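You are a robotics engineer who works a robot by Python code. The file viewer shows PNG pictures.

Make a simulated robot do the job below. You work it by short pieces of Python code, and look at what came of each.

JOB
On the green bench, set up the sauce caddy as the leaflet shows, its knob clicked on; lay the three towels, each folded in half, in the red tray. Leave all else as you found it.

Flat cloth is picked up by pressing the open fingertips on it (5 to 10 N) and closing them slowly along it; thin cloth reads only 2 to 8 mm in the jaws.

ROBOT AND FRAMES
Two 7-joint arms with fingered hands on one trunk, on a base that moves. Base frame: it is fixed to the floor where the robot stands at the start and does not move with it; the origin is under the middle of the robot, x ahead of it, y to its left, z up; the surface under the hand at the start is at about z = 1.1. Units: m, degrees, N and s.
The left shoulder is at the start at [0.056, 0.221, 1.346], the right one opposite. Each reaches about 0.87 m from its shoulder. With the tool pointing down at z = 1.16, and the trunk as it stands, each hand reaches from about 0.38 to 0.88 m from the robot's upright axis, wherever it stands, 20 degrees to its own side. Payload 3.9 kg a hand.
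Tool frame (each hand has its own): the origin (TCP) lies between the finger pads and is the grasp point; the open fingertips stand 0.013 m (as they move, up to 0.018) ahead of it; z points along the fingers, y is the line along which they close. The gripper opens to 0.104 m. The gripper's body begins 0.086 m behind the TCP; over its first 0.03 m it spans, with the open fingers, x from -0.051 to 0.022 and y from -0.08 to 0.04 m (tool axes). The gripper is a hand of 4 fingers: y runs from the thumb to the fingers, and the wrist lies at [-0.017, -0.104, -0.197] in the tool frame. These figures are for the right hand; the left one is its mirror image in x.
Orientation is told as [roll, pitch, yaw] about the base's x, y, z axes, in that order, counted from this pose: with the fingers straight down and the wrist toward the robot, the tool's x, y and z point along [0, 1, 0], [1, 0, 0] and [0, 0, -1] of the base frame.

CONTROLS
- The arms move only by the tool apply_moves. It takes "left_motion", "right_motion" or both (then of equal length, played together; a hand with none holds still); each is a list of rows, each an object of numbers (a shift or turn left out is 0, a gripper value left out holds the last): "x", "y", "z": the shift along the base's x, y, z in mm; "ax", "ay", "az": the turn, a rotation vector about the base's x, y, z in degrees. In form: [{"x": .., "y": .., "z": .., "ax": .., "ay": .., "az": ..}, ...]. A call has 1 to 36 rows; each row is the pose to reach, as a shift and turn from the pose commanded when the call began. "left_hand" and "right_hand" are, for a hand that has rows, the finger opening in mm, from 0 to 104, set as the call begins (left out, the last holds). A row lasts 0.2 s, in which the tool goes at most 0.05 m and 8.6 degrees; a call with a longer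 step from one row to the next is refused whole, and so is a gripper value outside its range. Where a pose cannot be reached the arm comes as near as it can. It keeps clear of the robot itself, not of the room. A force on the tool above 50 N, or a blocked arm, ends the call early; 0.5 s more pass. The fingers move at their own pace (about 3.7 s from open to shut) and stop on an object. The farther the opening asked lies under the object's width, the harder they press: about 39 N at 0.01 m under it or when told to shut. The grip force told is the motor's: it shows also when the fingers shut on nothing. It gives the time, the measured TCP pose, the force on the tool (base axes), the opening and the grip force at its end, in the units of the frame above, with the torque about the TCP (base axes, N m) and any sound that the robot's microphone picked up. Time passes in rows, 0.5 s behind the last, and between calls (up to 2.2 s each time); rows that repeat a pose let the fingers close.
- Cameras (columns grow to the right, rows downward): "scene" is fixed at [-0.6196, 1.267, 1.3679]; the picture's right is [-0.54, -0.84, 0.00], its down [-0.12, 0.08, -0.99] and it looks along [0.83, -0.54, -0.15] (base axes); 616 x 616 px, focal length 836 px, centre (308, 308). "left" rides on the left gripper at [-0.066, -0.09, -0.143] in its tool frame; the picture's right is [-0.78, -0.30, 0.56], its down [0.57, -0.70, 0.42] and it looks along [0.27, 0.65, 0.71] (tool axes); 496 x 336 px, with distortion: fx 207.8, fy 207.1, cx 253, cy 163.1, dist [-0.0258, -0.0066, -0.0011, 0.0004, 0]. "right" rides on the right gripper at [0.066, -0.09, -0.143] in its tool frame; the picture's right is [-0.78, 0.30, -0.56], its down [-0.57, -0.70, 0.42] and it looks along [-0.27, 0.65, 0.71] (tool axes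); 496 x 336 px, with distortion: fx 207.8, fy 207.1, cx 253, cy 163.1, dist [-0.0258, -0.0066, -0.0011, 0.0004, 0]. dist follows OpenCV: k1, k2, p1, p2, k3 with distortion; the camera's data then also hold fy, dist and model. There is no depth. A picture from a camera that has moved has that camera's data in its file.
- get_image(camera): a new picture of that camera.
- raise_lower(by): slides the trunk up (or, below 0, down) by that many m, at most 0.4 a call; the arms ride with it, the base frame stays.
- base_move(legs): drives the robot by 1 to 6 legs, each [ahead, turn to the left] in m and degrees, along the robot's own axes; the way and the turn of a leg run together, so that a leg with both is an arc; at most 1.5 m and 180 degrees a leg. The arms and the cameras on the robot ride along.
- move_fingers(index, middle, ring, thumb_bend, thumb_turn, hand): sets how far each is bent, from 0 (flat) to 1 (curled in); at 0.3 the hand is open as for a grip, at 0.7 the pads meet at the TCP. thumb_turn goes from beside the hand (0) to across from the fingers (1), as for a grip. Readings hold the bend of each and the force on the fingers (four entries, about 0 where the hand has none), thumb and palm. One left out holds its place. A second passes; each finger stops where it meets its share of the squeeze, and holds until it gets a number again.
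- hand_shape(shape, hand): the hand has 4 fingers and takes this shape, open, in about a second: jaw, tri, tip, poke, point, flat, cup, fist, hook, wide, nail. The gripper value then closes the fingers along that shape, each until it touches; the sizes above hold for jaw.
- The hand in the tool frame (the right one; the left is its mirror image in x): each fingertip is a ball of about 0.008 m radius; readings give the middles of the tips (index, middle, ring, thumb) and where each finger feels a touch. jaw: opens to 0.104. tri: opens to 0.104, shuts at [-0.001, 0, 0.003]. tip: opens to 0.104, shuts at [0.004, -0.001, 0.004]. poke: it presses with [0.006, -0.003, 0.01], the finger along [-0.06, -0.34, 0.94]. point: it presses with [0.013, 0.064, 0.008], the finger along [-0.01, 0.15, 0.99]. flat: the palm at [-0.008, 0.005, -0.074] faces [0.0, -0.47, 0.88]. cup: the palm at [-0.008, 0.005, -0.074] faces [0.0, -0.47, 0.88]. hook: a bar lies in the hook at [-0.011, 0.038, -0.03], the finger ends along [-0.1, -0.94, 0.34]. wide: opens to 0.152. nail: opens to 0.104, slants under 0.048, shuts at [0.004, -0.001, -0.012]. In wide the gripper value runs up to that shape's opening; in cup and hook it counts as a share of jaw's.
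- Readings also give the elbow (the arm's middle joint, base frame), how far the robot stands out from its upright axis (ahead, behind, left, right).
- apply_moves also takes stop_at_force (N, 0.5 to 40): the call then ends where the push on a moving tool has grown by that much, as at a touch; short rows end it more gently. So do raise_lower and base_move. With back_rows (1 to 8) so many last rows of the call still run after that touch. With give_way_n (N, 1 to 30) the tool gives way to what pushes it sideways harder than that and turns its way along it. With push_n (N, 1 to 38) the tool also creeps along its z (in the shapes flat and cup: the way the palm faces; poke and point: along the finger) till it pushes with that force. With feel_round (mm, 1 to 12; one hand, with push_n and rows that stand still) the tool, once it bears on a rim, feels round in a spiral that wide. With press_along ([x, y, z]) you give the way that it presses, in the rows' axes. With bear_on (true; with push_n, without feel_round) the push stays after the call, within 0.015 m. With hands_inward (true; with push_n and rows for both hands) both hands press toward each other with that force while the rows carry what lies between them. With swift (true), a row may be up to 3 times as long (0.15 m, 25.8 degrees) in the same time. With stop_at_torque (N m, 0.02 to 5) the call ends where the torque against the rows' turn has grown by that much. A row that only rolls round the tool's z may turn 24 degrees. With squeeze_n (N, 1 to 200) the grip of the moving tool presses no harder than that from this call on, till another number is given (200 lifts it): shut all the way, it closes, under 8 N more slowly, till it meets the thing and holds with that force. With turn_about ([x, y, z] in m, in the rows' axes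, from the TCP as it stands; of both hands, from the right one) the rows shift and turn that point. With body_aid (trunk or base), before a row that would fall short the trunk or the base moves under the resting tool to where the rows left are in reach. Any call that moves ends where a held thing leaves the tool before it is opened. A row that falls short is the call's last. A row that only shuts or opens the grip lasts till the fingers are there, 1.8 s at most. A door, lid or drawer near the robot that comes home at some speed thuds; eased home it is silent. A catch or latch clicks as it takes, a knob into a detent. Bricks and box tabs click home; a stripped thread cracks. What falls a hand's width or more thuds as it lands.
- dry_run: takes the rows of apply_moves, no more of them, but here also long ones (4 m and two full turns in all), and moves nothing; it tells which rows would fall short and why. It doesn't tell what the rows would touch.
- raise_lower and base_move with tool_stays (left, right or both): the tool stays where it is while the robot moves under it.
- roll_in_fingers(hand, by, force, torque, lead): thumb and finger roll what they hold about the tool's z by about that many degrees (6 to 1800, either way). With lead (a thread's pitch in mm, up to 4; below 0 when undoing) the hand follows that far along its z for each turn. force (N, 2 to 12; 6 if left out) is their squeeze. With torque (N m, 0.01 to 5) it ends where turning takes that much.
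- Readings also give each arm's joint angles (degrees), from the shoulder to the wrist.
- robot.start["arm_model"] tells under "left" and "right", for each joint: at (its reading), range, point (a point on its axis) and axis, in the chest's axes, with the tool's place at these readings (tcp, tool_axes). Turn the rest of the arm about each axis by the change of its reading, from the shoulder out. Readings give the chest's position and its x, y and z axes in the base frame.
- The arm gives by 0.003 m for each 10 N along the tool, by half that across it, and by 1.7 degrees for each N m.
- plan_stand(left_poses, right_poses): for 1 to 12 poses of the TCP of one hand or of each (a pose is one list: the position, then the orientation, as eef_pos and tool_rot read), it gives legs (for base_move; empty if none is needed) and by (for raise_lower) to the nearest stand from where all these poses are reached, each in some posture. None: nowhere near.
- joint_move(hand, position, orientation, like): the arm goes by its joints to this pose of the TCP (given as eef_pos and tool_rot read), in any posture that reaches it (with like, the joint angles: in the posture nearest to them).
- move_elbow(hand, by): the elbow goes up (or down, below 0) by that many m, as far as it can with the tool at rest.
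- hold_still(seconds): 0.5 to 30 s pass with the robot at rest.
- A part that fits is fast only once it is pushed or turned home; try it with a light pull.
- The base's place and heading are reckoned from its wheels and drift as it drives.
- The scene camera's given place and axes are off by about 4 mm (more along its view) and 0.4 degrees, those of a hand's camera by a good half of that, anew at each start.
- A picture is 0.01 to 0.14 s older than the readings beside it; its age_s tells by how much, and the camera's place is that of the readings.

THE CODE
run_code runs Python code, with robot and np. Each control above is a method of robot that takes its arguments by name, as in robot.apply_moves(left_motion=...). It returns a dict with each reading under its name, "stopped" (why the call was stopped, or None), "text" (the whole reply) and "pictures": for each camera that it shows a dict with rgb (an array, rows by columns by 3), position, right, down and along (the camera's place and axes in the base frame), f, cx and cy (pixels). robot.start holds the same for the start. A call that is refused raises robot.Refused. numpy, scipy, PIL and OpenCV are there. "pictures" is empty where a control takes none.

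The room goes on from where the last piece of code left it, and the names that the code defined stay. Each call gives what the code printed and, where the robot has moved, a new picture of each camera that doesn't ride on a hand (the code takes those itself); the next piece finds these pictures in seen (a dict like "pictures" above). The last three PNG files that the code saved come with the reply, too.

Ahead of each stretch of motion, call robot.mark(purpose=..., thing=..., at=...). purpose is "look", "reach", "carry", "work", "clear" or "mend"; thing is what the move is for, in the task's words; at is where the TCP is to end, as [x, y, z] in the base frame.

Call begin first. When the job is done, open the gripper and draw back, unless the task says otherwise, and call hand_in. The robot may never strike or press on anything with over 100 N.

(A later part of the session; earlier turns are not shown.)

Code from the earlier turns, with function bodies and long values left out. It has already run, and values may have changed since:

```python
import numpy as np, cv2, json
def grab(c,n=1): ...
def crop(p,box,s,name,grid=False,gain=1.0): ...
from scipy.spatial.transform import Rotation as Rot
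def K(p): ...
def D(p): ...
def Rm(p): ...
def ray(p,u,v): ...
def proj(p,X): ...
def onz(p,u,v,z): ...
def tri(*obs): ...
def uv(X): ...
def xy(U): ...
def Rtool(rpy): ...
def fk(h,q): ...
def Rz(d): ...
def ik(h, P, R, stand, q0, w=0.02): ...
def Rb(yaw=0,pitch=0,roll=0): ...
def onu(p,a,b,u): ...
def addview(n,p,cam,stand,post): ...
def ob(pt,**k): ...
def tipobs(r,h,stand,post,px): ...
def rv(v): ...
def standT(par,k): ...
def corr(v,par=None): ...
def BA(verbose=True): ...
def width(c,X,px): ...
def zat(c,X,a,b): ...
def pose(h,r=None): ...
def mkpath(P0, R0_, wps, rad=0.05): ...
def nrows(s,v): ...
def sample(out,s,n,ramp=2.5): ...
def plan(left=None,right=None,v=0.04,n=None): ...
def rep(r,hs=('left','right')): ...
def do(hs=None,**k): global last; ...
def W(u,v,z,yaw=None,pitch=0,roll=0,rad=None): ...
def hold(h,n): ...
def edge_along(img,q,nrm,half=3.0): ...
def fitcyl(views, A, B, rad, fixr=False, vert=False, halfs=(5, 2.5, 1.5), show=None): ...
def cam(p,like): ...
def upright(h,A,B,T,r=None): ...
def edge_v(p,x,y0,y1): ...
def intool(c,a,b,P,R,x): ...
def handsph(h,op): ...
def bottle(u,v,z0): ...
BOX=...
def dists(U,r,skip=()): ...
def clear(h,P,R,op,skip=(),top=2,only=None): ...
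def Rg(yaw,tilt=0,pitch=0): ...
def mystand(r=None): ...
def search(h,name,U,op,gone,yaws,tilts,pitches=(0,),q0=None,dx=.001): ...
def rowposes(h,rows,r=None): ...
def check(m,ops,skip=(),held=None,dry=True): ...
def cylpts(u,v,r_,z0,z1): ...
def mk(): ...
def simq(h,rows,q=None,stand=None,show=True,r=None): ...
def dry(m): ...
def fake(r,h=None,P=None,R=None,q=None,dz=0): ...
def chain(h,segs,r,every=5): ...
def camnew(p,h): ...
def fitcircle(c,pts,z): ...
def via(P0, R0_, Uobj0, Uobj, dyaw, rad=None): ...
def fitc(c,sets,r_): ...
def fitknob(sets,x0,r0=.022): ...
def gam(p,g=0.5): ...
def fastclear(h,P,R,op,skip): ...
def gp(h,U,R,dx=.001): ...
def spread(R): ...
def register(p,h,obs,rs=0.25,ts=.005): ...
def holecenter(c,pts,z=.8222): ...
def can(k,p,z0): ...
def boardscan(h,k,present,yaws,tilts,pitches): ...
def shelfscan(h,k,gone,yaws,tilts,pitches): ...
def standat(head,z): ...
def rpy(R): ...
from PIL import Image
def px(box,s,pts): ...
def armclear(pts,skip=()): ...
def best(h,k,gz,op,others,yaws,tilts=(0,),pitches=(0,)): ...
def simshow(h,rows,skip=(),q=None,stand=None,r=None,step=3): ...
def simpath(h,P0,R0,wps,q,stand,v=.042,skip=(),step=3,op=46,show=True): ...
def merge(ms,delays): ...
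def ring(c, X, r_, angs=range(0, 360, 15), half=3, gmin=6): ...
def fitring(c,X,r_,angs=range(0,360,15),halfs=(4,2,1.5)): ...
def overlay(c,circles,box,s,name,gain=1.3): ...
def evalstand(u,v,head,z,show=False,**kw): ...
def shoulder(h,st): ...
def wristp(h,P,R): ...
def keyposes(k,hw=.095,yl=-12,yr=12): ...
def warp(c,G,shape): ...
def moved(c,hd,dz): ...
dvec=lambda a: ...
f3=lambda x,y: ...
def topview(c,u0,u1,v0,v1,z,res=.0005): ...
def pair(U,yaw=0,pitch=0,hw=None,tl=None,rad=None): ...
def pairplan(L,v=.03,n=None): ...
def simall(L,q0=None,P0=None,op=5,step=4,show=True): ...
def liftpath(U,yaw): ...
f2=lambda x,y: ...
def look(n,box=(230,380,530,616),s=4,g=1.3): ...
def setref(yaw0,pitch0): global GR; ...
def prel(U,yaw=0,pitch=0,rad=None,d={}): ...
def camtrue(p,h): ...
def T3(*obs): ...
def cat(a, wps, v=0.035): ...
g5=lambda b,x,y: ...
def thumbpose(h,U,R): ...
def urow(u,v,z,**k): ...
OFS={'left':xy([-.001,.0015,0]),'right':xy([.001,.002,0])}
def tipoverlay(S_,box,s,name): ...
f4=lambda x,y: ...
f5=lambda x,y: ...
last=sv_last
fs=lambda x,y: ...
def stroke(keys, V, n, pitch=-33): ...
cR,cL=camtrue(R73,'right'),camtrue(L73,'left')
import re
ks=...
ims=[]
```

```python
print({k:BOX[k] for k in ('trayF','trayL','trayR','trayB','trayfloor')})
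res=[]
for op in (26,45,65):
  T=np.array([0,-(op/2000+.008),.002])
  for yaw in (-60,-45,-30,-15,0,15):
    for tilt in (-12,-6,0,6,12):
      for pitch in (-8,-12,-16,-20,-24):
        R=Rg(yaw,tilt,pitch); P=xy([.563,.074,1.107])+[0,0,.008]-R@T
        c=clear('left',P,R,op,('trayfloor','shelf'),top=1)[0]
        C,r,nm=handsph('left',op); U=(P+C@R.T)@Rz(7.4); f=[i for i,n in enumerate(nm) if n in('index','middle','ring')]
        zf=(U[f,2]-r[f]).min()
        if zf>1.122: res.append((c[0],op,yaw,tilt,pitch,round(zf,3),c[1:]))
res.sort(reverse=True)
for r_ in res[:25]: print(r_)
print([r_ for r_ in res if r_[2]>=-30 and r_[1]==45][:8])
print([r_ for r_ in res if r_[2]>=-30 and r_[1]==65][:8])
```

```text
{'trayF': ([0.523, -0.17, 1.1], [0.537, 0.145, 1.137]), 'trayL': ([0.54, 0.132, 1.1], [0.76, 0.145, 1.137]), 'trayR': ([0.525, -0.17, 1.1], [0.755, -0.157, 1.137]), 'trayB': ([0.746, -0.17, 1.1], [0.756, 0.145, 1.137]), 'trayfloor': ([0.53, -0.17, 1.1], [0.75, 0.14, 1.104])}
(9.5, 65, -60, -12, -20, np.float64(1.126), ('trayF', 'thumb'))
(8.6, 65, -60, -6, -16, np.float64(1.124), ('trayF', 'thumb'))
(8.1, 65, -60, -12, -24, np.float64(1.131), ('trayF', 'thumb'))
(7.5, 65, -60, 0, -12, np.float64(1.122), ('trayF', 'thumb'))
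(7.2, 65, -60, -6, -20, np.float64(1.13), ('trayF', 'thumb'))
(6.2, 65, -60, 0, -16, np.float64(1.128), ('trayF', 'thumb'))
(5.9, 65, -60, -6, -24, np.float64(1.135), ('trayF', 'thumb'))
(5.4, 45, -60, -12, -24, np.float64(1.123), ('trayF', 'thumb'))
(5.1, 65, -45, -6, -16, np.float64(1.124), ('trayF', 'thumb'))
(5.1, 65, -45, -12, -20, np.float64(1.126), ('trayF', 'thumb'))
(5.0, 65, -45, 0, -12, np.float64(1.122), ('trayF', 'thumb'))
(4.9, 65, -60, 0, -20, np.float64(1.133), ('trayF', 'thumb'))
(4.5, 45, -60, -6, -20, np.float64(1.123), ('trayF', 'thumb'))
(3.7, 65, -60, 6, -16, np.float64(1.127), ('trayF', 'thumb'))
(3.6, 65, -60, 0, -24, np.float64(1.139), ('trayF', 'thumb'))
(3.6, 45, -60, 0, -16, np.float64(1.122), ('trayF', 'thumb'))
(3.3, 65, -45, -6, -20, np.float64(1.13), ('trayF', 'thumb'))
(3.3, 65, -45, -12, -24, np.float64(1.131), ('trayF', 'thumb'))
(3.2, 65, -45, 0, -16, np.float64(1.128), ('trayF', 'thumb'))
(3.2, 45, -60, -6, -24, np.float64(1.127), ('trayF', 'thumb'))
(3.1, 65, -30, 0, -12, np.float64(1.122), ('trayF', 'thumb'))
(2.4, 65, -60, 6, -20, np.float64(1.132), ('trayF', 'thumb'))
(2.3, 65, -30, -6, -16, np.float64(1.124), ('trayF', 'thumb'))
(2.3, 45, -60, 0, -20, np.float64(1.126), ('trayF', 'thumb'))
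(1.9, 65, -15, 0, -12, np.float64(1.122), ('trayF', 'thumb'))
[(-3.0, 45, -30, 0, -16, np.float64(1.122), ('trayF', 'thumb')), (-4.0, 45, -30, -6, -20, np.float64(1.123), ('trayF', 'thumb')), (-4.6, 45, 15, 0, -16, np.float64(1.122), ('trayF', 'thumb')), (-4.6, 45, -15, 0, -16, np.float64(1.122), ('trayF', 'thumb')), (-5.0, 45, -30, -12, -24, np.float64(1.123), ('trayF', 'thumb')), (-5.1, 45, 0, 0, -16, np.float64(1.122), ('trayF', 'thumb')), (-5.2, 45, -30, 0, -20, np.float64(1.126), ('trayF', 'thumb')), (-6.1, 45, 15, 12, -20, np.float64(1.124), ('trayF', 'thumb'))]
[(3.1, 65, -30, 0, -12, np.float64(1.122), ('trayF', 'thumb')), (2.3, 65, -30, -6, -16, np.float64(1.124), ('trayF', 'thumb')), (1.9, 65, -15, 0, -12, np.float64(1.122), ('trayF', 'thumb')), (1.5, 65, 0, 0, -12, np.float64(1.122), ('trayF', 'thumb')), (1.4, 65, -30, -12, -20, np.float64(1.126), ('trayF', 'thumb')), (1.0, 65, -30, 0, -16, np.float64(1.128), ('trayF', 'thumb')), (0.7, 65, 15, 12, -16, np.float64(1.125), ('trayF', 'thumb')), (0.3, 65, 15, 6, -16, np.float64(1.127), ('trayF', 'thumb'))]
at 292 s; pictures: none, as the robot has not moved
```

```python
def tp(h,U,R,op):
    T=np.array([0,-(op/2000+.008),.002]); return xy(U)+[0,0,.008]-R@T-OFS[h],R
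res=[]
for op in (26,45,65):
  for yaw in (-10,0,10,20,30,40):
    for tilt in (-12,-6,0,6):
      for pitch in (-8,-12,-16,-20):
        R=Rg(yaw,tilt,pitch); cs=[]
        for U in ([.579,-.110,1.115],[.584,-.136,1.112]):
            P=tp('right',U,R,op)[0]+OFS['right']; cs.append(clear('right',P,R,op,('trayfloor','shelf'),top=1)[0])
        C,r,nm=handsph('right',op); U=(P+C@R.T)@Rz(7.4); f=[i for i,n in enumerate(nm) if n in('index','middle','ring')]
        zf=(U[f,2]-r[f]).min()
        if zf>1.126: res.append((min(cs)[0],op,yaw,tilt,pitch,round(float(zf),3),cs))
res.sort(reverse=True)
for r_ in res[:14]: print(r_)
```

```text
(9.5, 65, 10, -12, -20, 1.136, [(13.9, 'trayF', 'thumb'), (9.5, 'trayR', 'ring')])
(8.2, 65, 20, -12, -16, 1.13, [(15.8, 'trayF', 'thumb'), (8.2, 'trayR', 'thumb')])
(7.6, 65, 20, -12, -20, 1.136, [(13.7, 'trayF', 'thumb'), (7.6, 'trayR', 'thumb')])
(7.5, 65, 0, -12, -20, 1.136, [(14.5, 'trayF', 'thumb'), (7.5, 'trayR', 'ring')])
(7.1, 65, 20, -6, -12, 1.126, [(19.0, 'trayF', 'thumb'), (7.1, 'trayR', 'thumb')])
(6.5, 65, 20, -6, -16, 1.132, [(16.9, 'trayF', 'thumb'), (6.5, 'trayR', 'thumb')])
(6.2, 45, 20, -12, -20, 1.129, [(9.4, 'trayF', 'thumb'), (6.2, 'trayR', 'thumb')])
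(5.9, 65, 30, -12, -16, 1.13, [(16.0, 'trayF', 'thumb'), (5.9, 'trayR', 'thumb')])
(5.9, 65, 20, -6, -20, 1.137, [(14.8, 'trayF', 'thumb'), (5.9, 'trayR', 'thumb')])
(5.4, 65, 10, -6, -20, 1.137, [(14.5, 'trayF', 'thumb'), (5.4, 'trayR', 'ring')])
(5.2, 65, 20, 0, -12, 1.127, [(19.7, 'trayF', 'thumb'), (5.2, 'trayR', 'thumb')])
(5.1, 65, 30, -6, -12, 1.126, [(19.5, 'trayF', 'thumb'), (5.1, 'trayR', 'thumb')])
(5.1, 65, 30, -12, -20, 1.136, [(14.0, 'trayF', 'thumb'), (5.1, 'trayR', 'thumb')])
(4.8, 45, 20, -6, -16, 1.126, [(12.6, 'trayF', 'thumb'), (4.8, 'trayR', 'ring')])
at 292 s; pictures: none, as the robot has not moved
```

```python
RL_=Rg(-58,-7,-17); RR_=Rg(15,-11,-17)
PL_,_=tp('left',[.565,.072,1.107+.012],RL_,66); PR_,_=tp('right',[.579,-.110,1.115+.010],RR_,66)
print(uv(PL_),uv(PR_))
m=plan(left=[(PL_+[0,0,.05],RL_,.03),(PL_,RL_)],right=[(PR_+[0,0,.05],RR_,.03),(PR_,RR_)],v=.025)
check(m,{'left':66,'right':66},('trayfloor','shelf'))
for h in ('left','right'): simshow(h,m[h+'_motion'])
```

```text
[0.5879 0.0386 1.1408] [ 0.6146 -0.0994  1.1466]
left 17 rows; clearance [(14, 21.6, 'trayF', 'thumb'), (15, 15.3, 'trayF', 'thumb'), (16, 13.3, 'trayF', 'thumb')]
right 17 rows; clearance [(14, 23.4, 'trayF', 'thumb'), (15, 19.9, 'trayF', 'thumb'), (16, 19.0, 'trayF', 'thumb')]
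hand-hand min 0.024
every row is in reach
    (0, [95, 44, -68, 108, 53, -90, 87], np.float64(0.0), [0.32, 0.44, 1.31], (224, 'trayF'), [0.542, 0.082, 1.222])
    (3, [88, 44, -62, 108, 51, -82, 75], np.float64(0.0), [0.32, 0.45, 1.28], (210, 'trayF'), [0.551, 0.073, 1.216])
    (6, [83, 45, -58, 106, 54, -71, 62], np.float64(0.0), [0.32, 0.47, 1.26], (195, 'trayF'), [0.562, 0.064, 1.209])
    (9, [80, 45, -55, 102, 61, -62, 46], np.float64(0.0), [0.32, 0.47, 1.24], (179, 'trayF'), [0.572, 0.054, 1.201])
    (12, [79, 44, -54, 95, 75, -54, 26], np.float64(0.0), [0.32, 0.46, 1.24], (161, 'trayF'), [0.582, 0.044, 1.189])
    (15, [76, 42, -55, 91, 81, -49, 14], np.float64(0.0), [0.32, 0.46, 1.22], (119, 'trayF'), [0.588, 0.039, 1.146])
    (16, [76, 42, -55, 91, 80, -49, 14], np.float64(0.0), [0.32, 0.46, 1.21], (115, 'trayF'), [0.588, 0.039, 1.141])
   worst arm ((115, 'trayF'), 16) max err 0.0
    (0, [49, 62, -19, 117, 53, -85, 43], np.float64(0.0), [0.16, -0.3, 1.17], (220, 'aprons'), [0.541, -0.114, 1.221])
    (3, [51, 60, -21, 114, 52, -82, 38], np.float64(0.0), [0.17, -0.29, 1.17], (206, 'trayF'), [0.558, -0.111, 1.215])
    (6, [52, 59, -24, 110, 51, -79, 32], np.float64(0.0), [0.18, -0.29, 1.17], (190, 'trayF'), [0.579, -0.107, 1.209])
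    (9, [54, 57, -27, 107, 49, -75, 26], np.float64(0.0), [0.19, -0.28, 1.17], (173, 'trayF'), [0.599, -0.103, 1.2])
    (12, [53, 55, -29, 104, 47, -71, 22], np.float64(0.0), [0.19, -0.27, 1.16], (148, 'trayF'), [0.614, -0.099, 1.176])
    (15, [49, 55, -29, 105, 45, -68, 22], np.float64(0.0), [0.18, -0.28, 1.15], (128, 'trayF'), [0.615, -0.099, 1.149])
    (16, [49, 55, -29, 105, 45, -68, 22], np.float64(0.0), [0.18, -0.28, 1.15], (126, 'trayF'), [0.615, -0.099, 1.147])
   worst arm ((126, 'trayF'), 16) max err 0.0
at 292 s; pictures: scene
```

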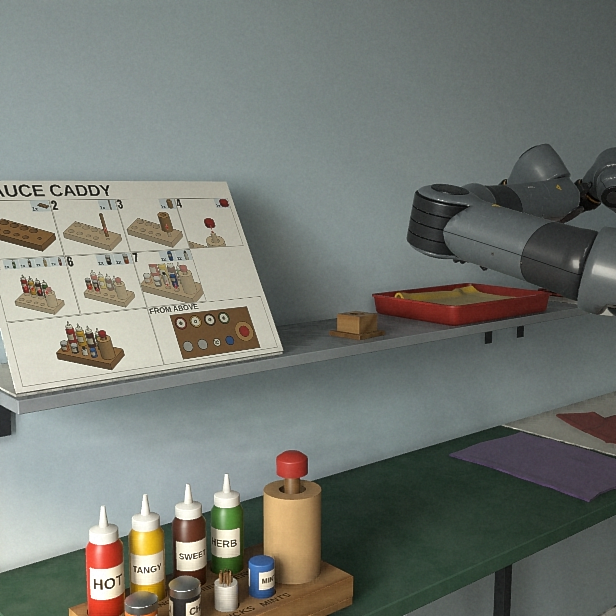

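```python
robot.mark(purpose='reach',thing='yellow towel',at=[float(x) for x in PR_])
do(**m,left_hand=66,right_hand=66)
look(74)
for h in ('left','right'):
    P,R=pose(h); print(h,[uv(P+OFS[h]+R@np.array(t)).round(4).tolist() for t in last[h+'_fingertips']])
a=topview(camtrue(L74,'left'),.52,.70,-.19,.16,1.112,.0004); b=topview(camtrue(R74,'right'),.52,.70,-.19,.16,1.112,.0004)
Image.fromarray(np.clip(np.vstack([a,b])*1.6,0,255).astype(np.uint8)).save('c.png')
```

```text
t 296.1 stopped: None
left joints allow a turn about the tool's z of: [70.0, -140.0]
right joints allow a turn about the tool's z of: [90.0, -120.0]
left uv [0.5874 0.039  1.1407] rot [-7.2, -16.7, -48.3] F [-0.3, -0.4, -0.2] T [0.02, -0.04, 0.05] gap 0.0647 grip 0.0 ff [0.0, 0.1, 0.0, 0.0, 0.1, 0.0]
   q [79.9, 44.4, -61.6, 91.7, 84.0, -44.7, 15.2] elbow [0.32 0.47 1.24] tips [[-0.0097, 0.0405, 0.0041], [0.0106, 0.0407, 0.0041], [0.0333, 0.0392, 0.0007], [-0.0003, -0.0406, 0.0029]]
right uv [ 0.6146 -0.0989  1.1462] rot [-11.8, -16.8, 26.0] F [0.1, 0.2, 0.1] T [-0.02, 0.02, 0.0] gap 0.0634 grip 0.1 ff [0.0, 0.0, 0.1, 0.0, 0.1, 0.0]
   q [49.1, 55.5, -30.3, 105.5, 44.7, -67.2, 22.8] elbow [ 0.18 -0.28  1.15] tips [[0.01, 0.0392, 0.0039], [-0.0115, 0.0392, 0.0044], [-0.0332, 0.0421, 0.0003], [-0.0011, -0.0412, 0.0029]]
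chest [-0.0838, 0.1555, 1.2227]
left [[0.6004, 0.002, 1.1496], [0.6175, 0.0126, 1.1472], [0.6356, 0.0269, 1.1473], [0.5644, 0.0715, 1.1263]]
right [[0.6499, -0.0758, 1.1519], [0.6556, -0.0963, 1.1557], [0.6624, -0.1155, 1.1646], [0.5795, -0.1108, 1.1318]]
at 296 s; pictures: scene, a.png, b.png, c.png
```

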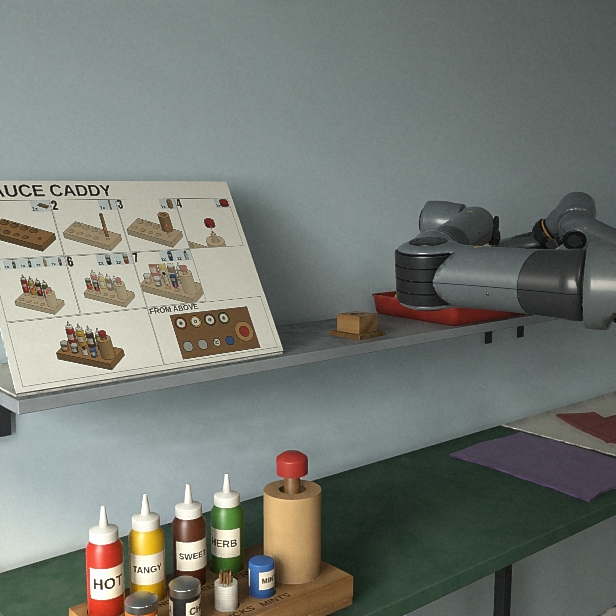

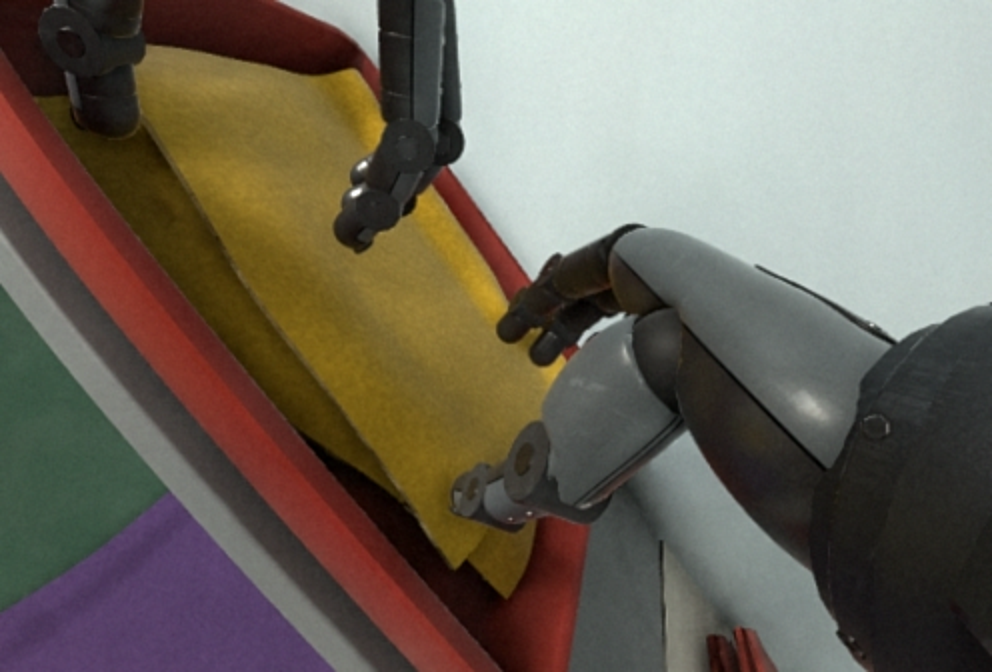

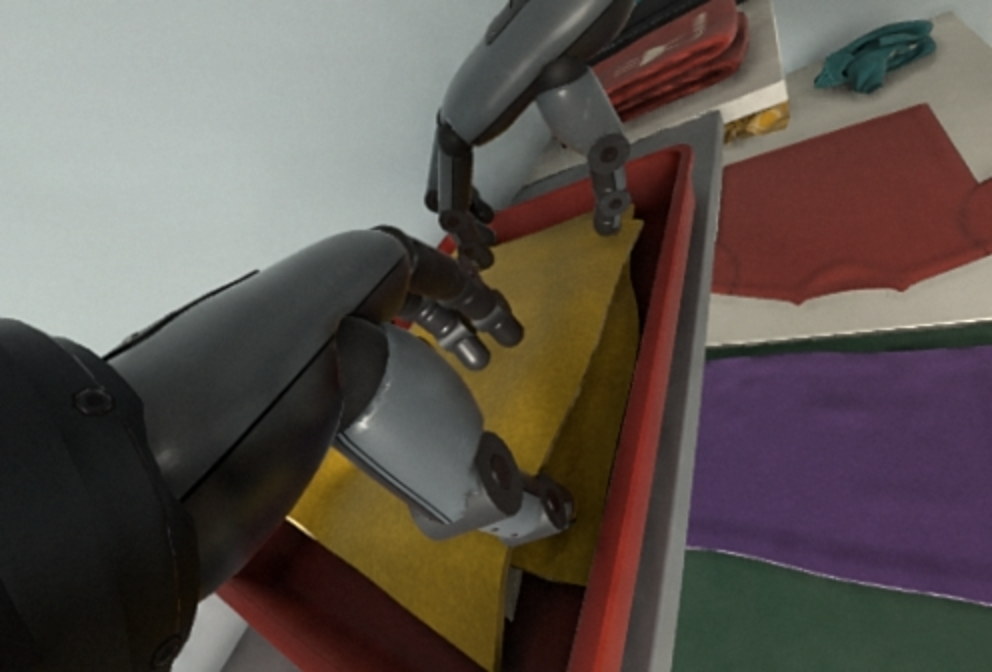

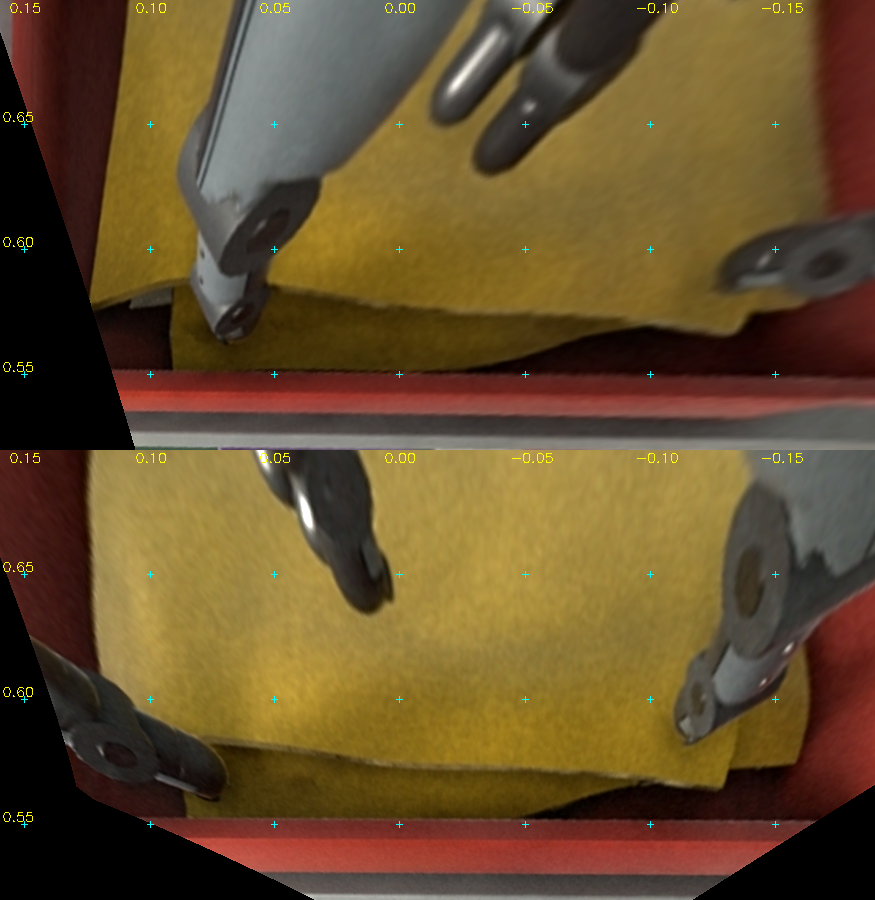

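```python
robot.mark(purpose='work',thing='yellow towel',at=[float(x) for x in pose('right')[0]+xy([.004,-.025,-.008])])
Lr=[urow(0,0,-.006),urow(0,0,-.010)]+[urow(0,0,-.010)]*3+[urow(.012*t,.002*t,-.010) for t in np.linspace(0,1,8)[1:]]
Rr=[urow(0,0,-.004),urow(0,0,-.007)]+[urow(0,0,-.007)]*3+[urow(.004*t,-.025*t,-.007) for t in np.linspace(0,1,8)[1:]]
do(left_motion=Lr,right_motion=Rr,push_n=3,press_along=[0,0,-1])
look(75)
for h in ('left','right'):
    P,R=pose(h); print(h,[uv(P+OFS[h]+R@np.array(t)).round(4).tolist() for t in last[h+'_fingertips']])
a=topview(camtrue(L75,'left'),.52,.70,-.19,.16,1.112,.0004); b=topview(camtrue(R75,'right'),.52,.70,-.19,.16,1.112,.0004)
Image.fromarray(np.clip(np.vstack([a,b])*1.6,0,255).astype(np.uint8)).save('c.png')
```

```text
t 299.0 stopped: None
left joints allow a turn about the tool's z of: [60.0, -140.0]
right joints allow a turn about the tool's z of: [170.0, -120.0]
left uv [0.5982 0.04   1.131 ] rot [-7.1, -16.6, -48.2] F [-1.3, -1.9, 3.0] T [0.05, 0.03, 0.15] gap 0.0668 grip 0.0 ff [0.0, 0.0, 0.0, 0.0, 0.1, 0.1]
   q [79.3, 43.0, -61.5, 88.7, 84.7, -44.4, 12.6] elbow [0.32 0.46 1.23] tips [[-0.0097, 0.0405, 0.0041], [0.0106, 0.0407, 0.0041], [0.0333, 0.0392, 0.0007], [-0.0003, -0.0406, 0.0029]]
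right uv [ 0.6177 -0.125   1.1348] rot [-11.6, -16.6, 25.7] F [-0.4, 0.8, 1.2] T [-0.03, 0.08, -0.04] gap 0.0649 grip 0.1 ff [0.0, 0.1, 0.0, 0.0, 0.1, 0.0]
   q [46.9, 56.9, -28.9, 103.7, 46.4, -64.5, 20.0] elbow [ 0.17 -0.28  1.15] tips [[0.01, 0.0392, 0.0039], [-0.0115, 0.0392, 0.0044], [-0.0332, 0.0421, 0.0003], [-0.0021, -0.043, 0.0022]]
chest [-0.0847, 0.1551, 1.2227]
left [[0.6113, 0.0031, 1.1398], [0.6284, 0.0137, 1.1375], [0.6464, 0.028, 1.1376], [0.5752, 0.0725, 1.1167]]
right [[0.6532, -0.1021, 1.1404], [0.6588, -0.1226, 1.1441], [0.6655, -0.1418, 1.1529], [0.5809, -0.1382, 1.1209]]
at 299 s; pictures: scene, a.png, b.png, c.png
```

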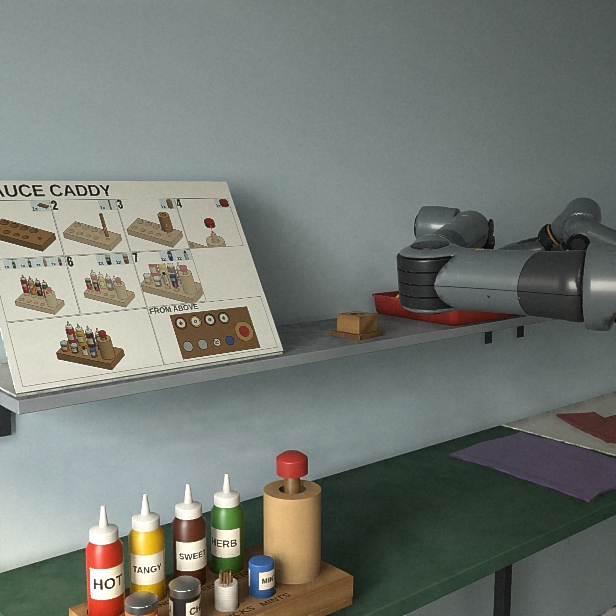

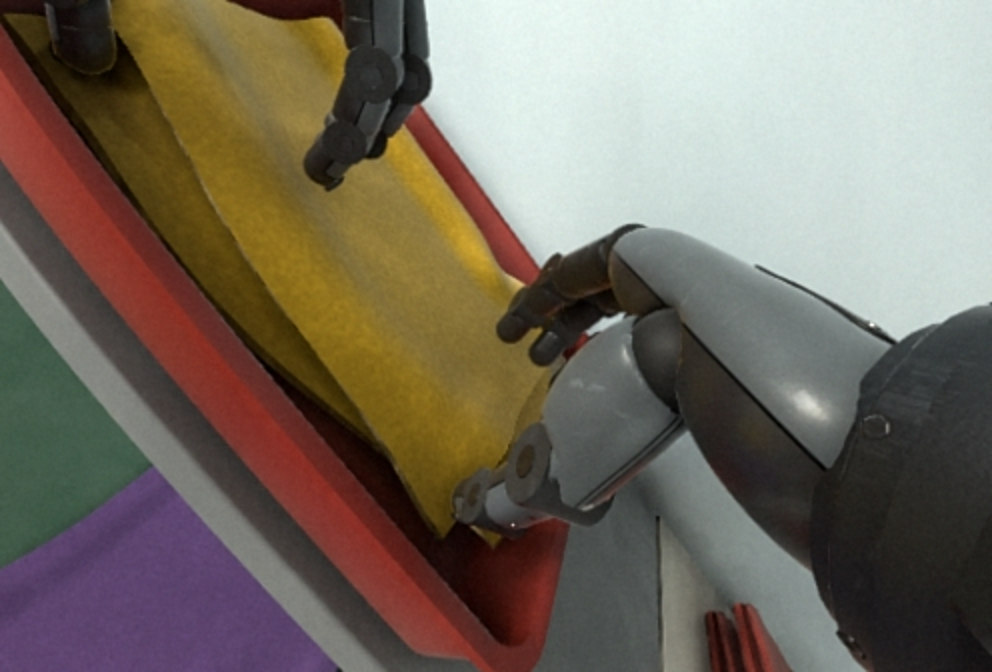

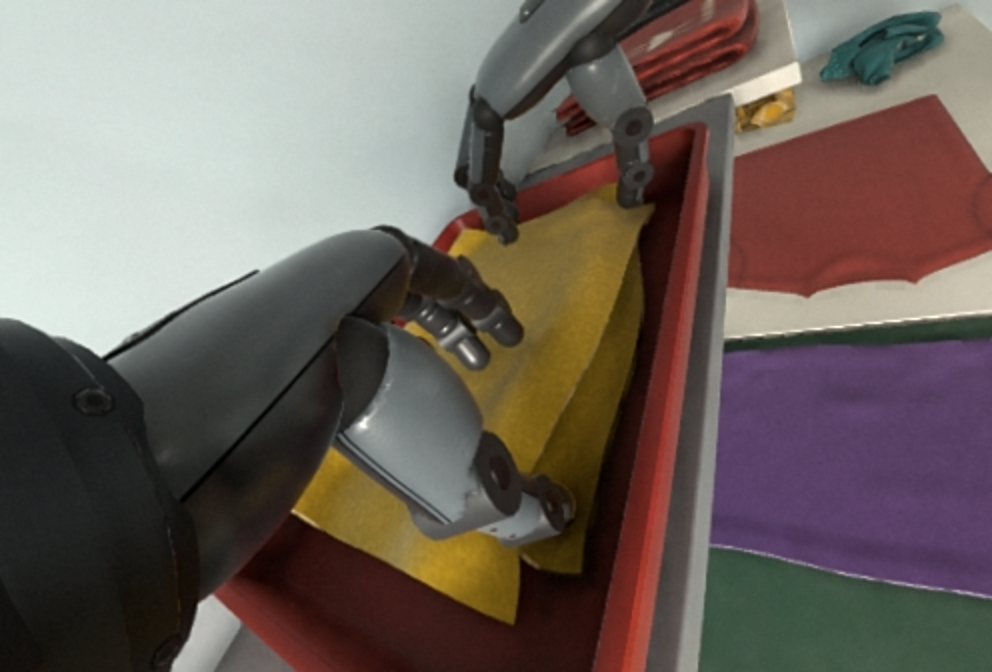

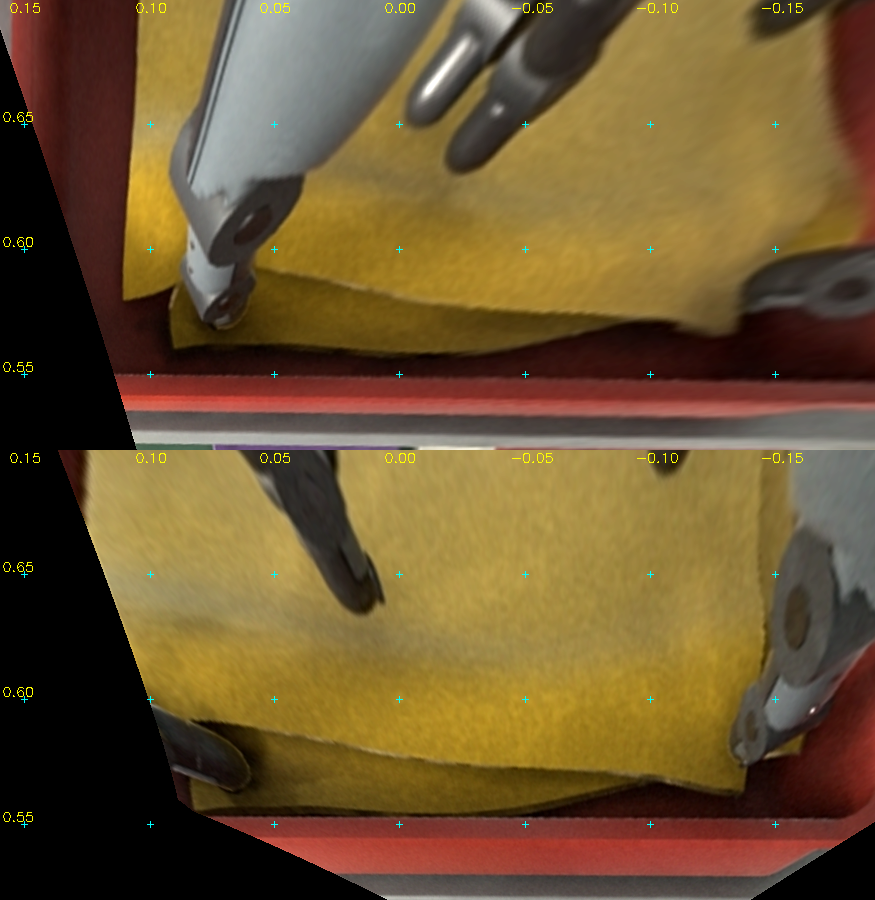

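```python
vw=pair((.53,-.015,1.222),0,-14)
aL={'left_motion':[urow(0,0,0),urow(0,.004,0),urow(0,.008,0),urow(0,.012,0),urow(0,.015,0),urow(-.001,.015,.006)]}
PLn,RLn=rowposes('left',aL['left_motion'])[-1]
mL=cat(aL,[{'left':(PLn+[0,0,.045],RLn,.03)},vw],v=.03)
n=len(mL['left_motion'])
aR={'right_motion':[urow(0,0,.006),urow(0,0,.016)]}
PRn,RRn=rowposes('right',aR['right_motion'])[-1]
o,s=mkpath(PRn,RRn,[(PRn+[0,0,.04],RRn,.03),vw['right']]); P0,R0=pose('right'); rows=list(aR['right_motion'])
for r_ in sample(o,s,n-2):
    P=PRn+np.array([r_[k] for k in 'xyz'])/1000; R=rv(np.radians([r_[k] for k in('ax','ay','az')]))@RRn
    rows.append(dict(zip(['x','y','z','ax','ay','az'],[round(float(x),2) for x in np.r_[(P-P0)*1000,np.degrees(Rot.from_matrix(R@R0.T).as_rotvec())]])))
m={'left_motion':mL['left_motion'],'right_motion':rows}
check(m,{'left':66,'right':66},('trayfloor','shelf'))
```

```text
left 20 rows; clearance [(0, 21.5, 'trayF', 'thumb'), (1, 21.5, 'trayF', 'thumb'), (2, 21.5, 'trayF', 'thumb'), (3, 21.1, 'trayL', 'thumb'), (4, 18.2, 'trayL', 'thumb'), (5, 20.4, 'trayL', 'thumb'), (6, 22.8, 'trayF', 'thumb')]
right 20 rows; clearance [(0, 8.6, 'trayR', 'thumb'), (1, 10.4, 'trayR', 'thumb'), (2, 10.6, 'trayR', 'thumb'), (3, 11.9, 'trayR', 'thumb'), (4, 16.7, 'trayR', 'thumb'), (5, 23.5, 'trayR', 'thumb')]
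hand-hand min 0.023
every row is in reach
at 299 s; pictures: scene
```

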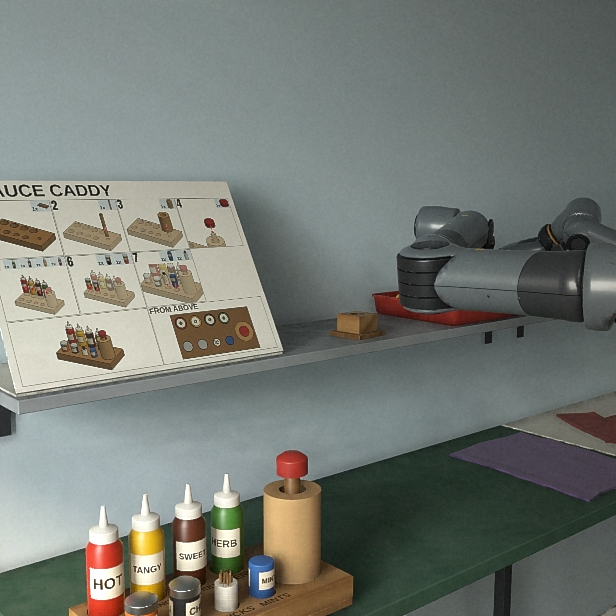

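```python
robot.mark(purpose='clear',thing='yellow towel',at=[float(x) for x in vw['left'][0]])
do(**m)
look(76)
a=topview(camtrue(L76,'left'),.50,.78,-.19,.16,1.114,.0005); b=topview(camtrue(R76,'right'),.50,.78,-.19,.16,1.114,.0005)
Image.fromarray(np.clip(np.vstack([a,b])*1.5,0,255).astype(np.uint8)).save('c.png')
```

```text
t 303.7 stopped: None
left joints allow a turn about the tool's z of: [160.0, -60.0]
right joints allow a turn about the tool's z of: [40.0, -200.0]
left uv [0.5319 0.0823 1.2199] rot [-1.6, -14.1, 7.3] F [-0.2, -0.4, -0.2] T [0.04, -0.05, 0.04] gap 0.0659 grip 0.0 ff [0.0, 0.1, 0.1, 0.0, 0.0, 0.0]
   q [95.7, 44.6, -68.9, 109.5, 53.6, -91.1, 88.8] elbow [0.32 0.44 1.31] tips [[-0.011, 0.0402, 0.0043], [0.0106, 0.0407, 0.0041], [0.0333, 0.0392, 0.0007], [-0.0002, -0.042, 0.0032]]
right uv [ 0.5301 -0.1144  1.2204] rot [1.5, -14.0, 7.5] F [0.2, 0.2, -0.1] T [-0.02, 0.02, 0.0] gap 0.0685 grip 0.1 ff [0.0, 0.1, 0.1, 0.0, 0.0, 0.1]
   q [47.4, 62.4, -16.9, 118.9, 53.6, -86.0, 43.2] elbow [ 0.16 -0.3   1.17] tips [[0.01, 0.0392, 0.0039], [-0.0115, 0.0392, 0.0044], [-0.0332, 0.0421, 0.0003], [-0.0011, -0.0422, 0.0037]]
chest [-0.0838, 0.1552, 1.2208]
at 304 s; pictures: scene, a.png, b.png, c.png
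```

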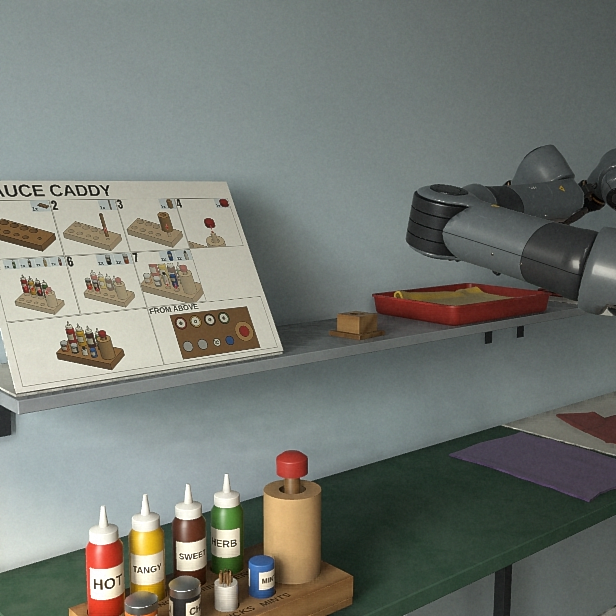

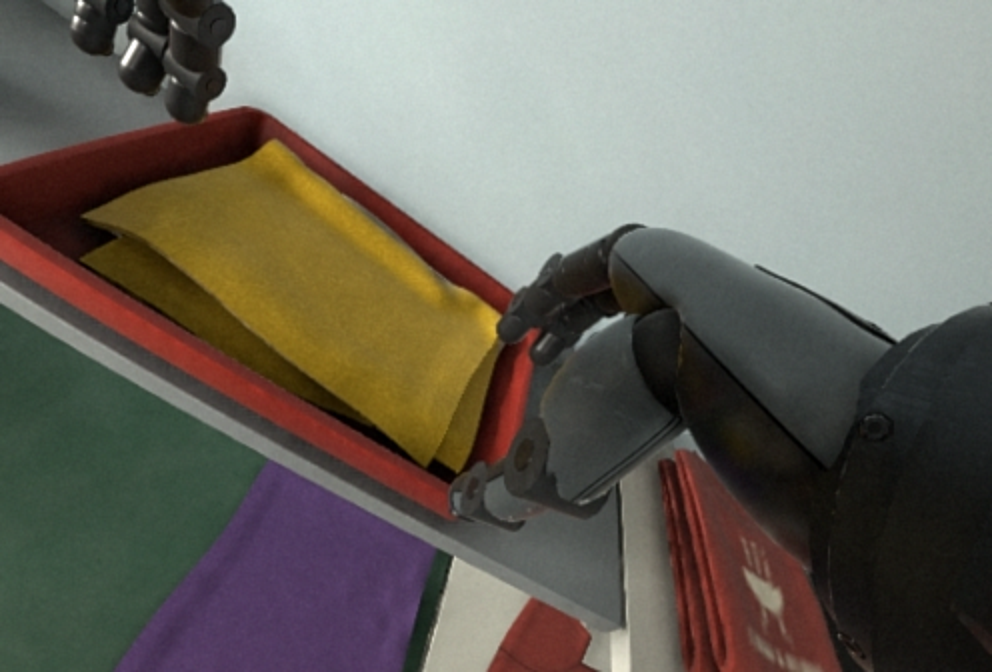

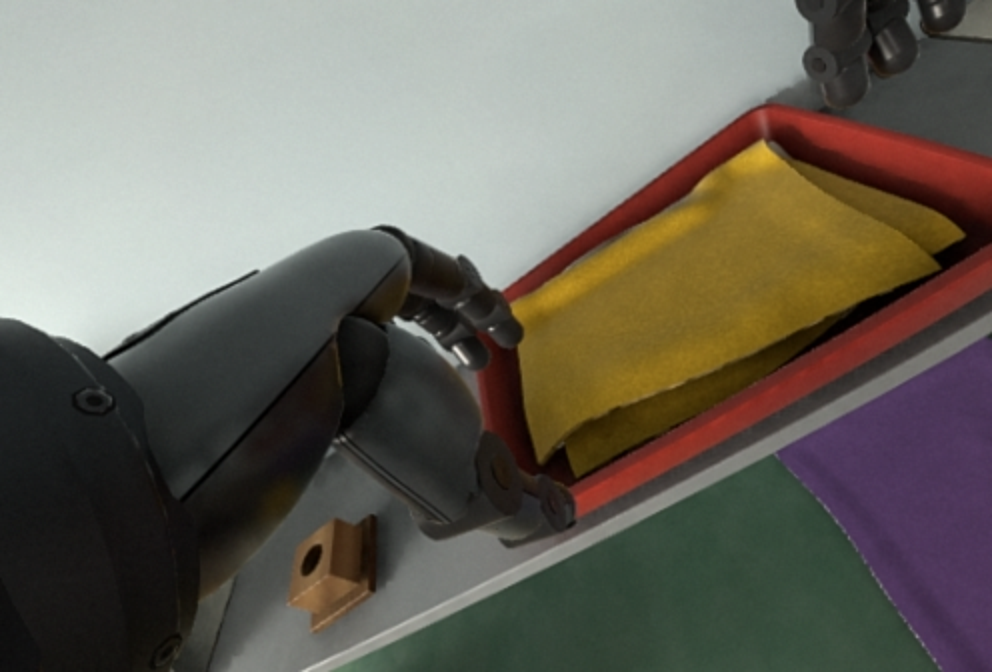

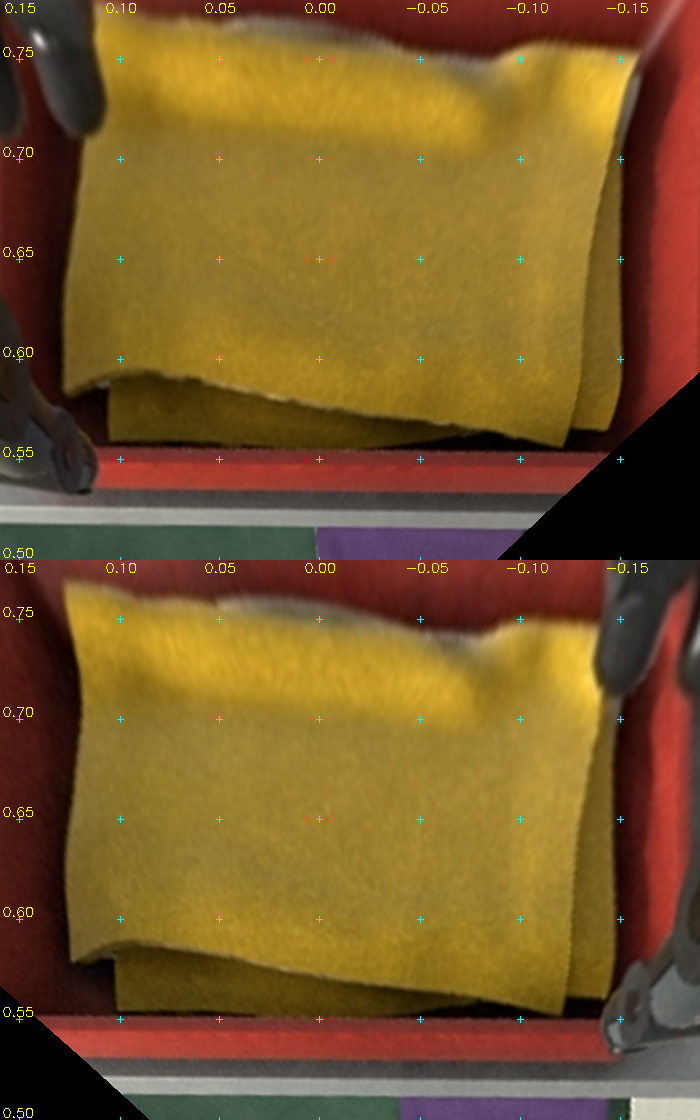

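```python
cR,cL=camtrue(R76,'right'),camtrue(L76,'left')
for nm,a,b in (('topL',(81,217),(541,465)),('botL',(80,261),(576,478)),('topR',(425,467),(943,270)),('botR',(458,473),(966,236)),('foldL',(274,139),None),('foldR',None,(762,140))):
    if a and b: print(nm,T3((cR,f2(*a)),(cL,f2(*b))))
crop(R76,(20,60,160,170),7,'a.png',gain=2.2,grid=10); crop(L76,(240,170,360,260),8,'b.png',gain=2.2,grid=10); crop(S76,(360,270,560,340),5,'c.png',gain=1.3)
```

```text
topL (array([0.5858, 0.1296, 1.1072]), [1.2, 1.0])
botL (array([0.5668, 0.1105, 1.0996]), [2.2, 1.8])
topR (array([ 0.5537, -0.1196,  1.1147]), [0.9, 1.1])
botR (array([ 0.5643, -0.1437,  1.1123]), [1.2, 1.6])
at 304 s; pictures: a.png, b.png, c.png
```

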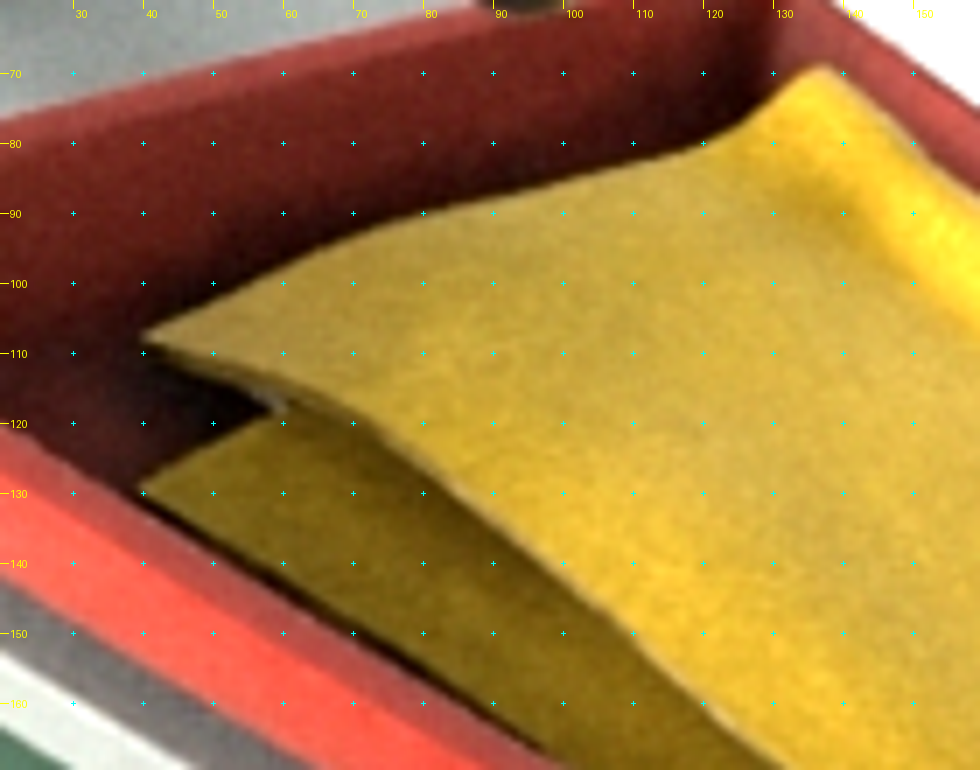

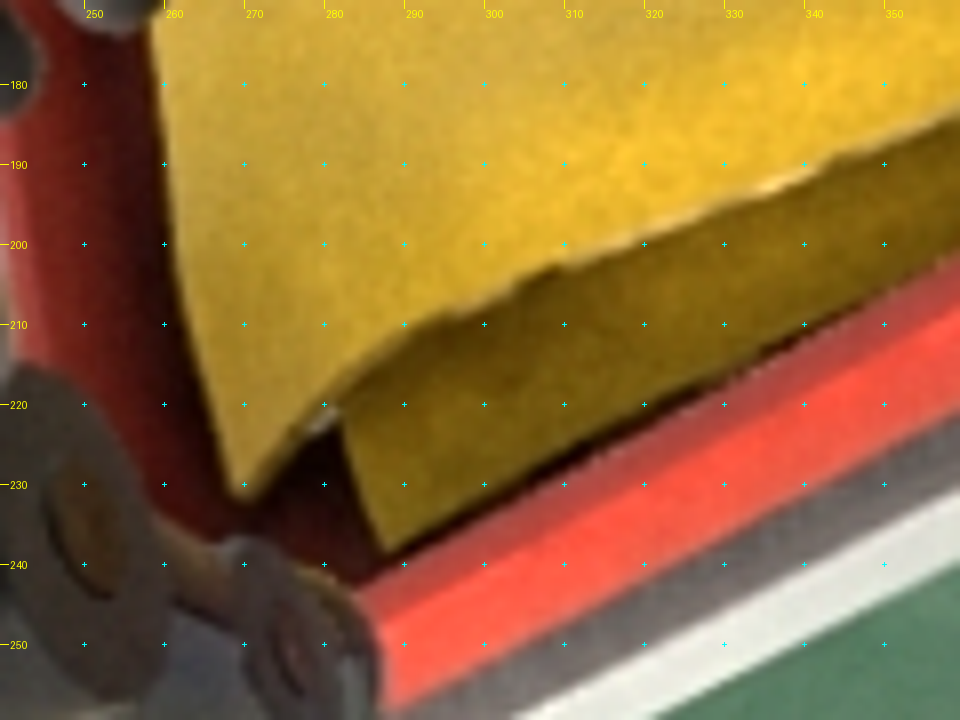

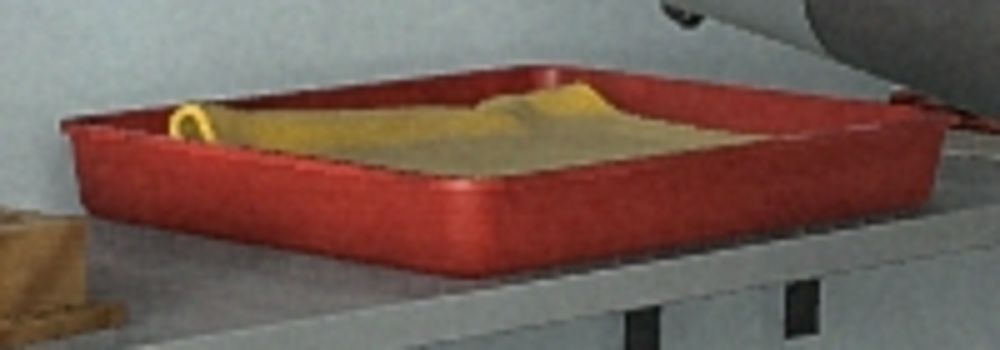

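```python
cS=cam(S76,'S')
print('ridge L',T3((cR,(136,69)),(cS,(398,290.6))),'ridge R',T3((cL,(381,70)),(cS,(476.4,286.8))))
up_,vp_,yp_=.5065,-.152,-1.8
Lp=[pair((.446,-.07,1.17),-1,-7,rad=.06),pair((.446,vp_,.97),yp_,-3,rad=.06),pair((up_-.003,vp_,.85),yp_,-1,rad=.04),pair((up_,vp_,.803),yp_,-1)]
m=pairplan(Lp,v=.04)
check(m,{'left':45,'right':45},('bench',))
for h in ('left','right'): simshow(h,m[h+'_motion'])
```

```text
ridge L (array([0.7173, 0.105 , 1.1449]), [0.3, 0.2]) ridge R (array([ 0.7118, -0.1392,  1.1361]), [2.1, 1.4])
left 15 rows; clearance [(4, 24.3, 'trayF', 'middle'), (5, 16.1, 'trayF', 'middle'), (6, 15.7, 'trayF', 'middle')]
right 15 rows; clearance [(8, 19.0, 'shelf2', 'palm')]
hand-hand min 0.022
every row is in reach
    (0, [96, 44, -69, 110, 54, -92, 90], np.float64(0.0), [0.32, 0.44, 1.31], (228, 'trayF'), [0.526, 0.078, 1.216])
    (3, [98, 37, -73, 114, 59, -94, 100], np.float64(0.0), [0.33, 0.4, 1.31], (223, 'trayF'), [0.459, 0.027, 1.161])
    (6, [94, 26, -83, 106, 52, -88, 107], np.float64(0.0), [0.33, 0.35, 1.27], (170, 'trayF'), [0.449, -0.021, 1.055])
    (9, [86, 14, -92, 91, 45, -79, 108], np.float64(0.0), [0.33, 0.31, 1.21], (121, 'trayF'), [0.464, -0.054, 0.944])
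    (12, [77, 5, -98, 69, 40, -65, 105], np.float64(0.0), [0.31, 0.29, 1.15], (90, 'shelf'), [0.508, -0.056, 0.834])
    (14, [75, 2, -101, 63, 40, -61, 105], np.float64(0.0), [0.3, 0.28, 1.13], (101, 'shelf'), [0.511, -0.056, 0.803])
   worst arm ((89, 'trayF'), 11) max err 0.0
    (0, [46, 63, -16, 120, 54, -86, 43], np.float64(0.0), [0.15, -0.31, 1.17], (227, 'aprons'), [0.524, -0.118, 1.217])
    (3, [24, 69, 1, 130, 61, -86, 40], np.float64(0.0), [0.07, -0.33, 1.14], (237, 'trayF'), [0.454, -0.169, 1.163])
    (6, [7, 56, 5, 128, 49, -82, 28], np.float64(0.0), [0.03, -0.31, 1.07], (166, 'aprons'), [0.443, -0.217, 1.056])
    (9, [3, 42, 3, 117, 38, -75, 15], np.float64(0.0), [0.02, -0.26, 1.01], (92, 'shelf2'), [0.456, -0.25, 0.944])
    (12, [8, 38, -8, 97, 33, -61, 12], np.float64(0.0), [0.04, -0.24, 1.0], (53, 'shelf2'), [0.5, -0.252, 0.835])
    (14, [8, 36, -9, 92, 32, -57, 10], np.float64(0.0), [0.05, -0.23, 0.99], (69, 'shelf2'), [0.502, -0.252, 0.803])
   worst arm ((53, 'shelf2'), 12) max err 0.0
at 304 s; pictures: scene
```

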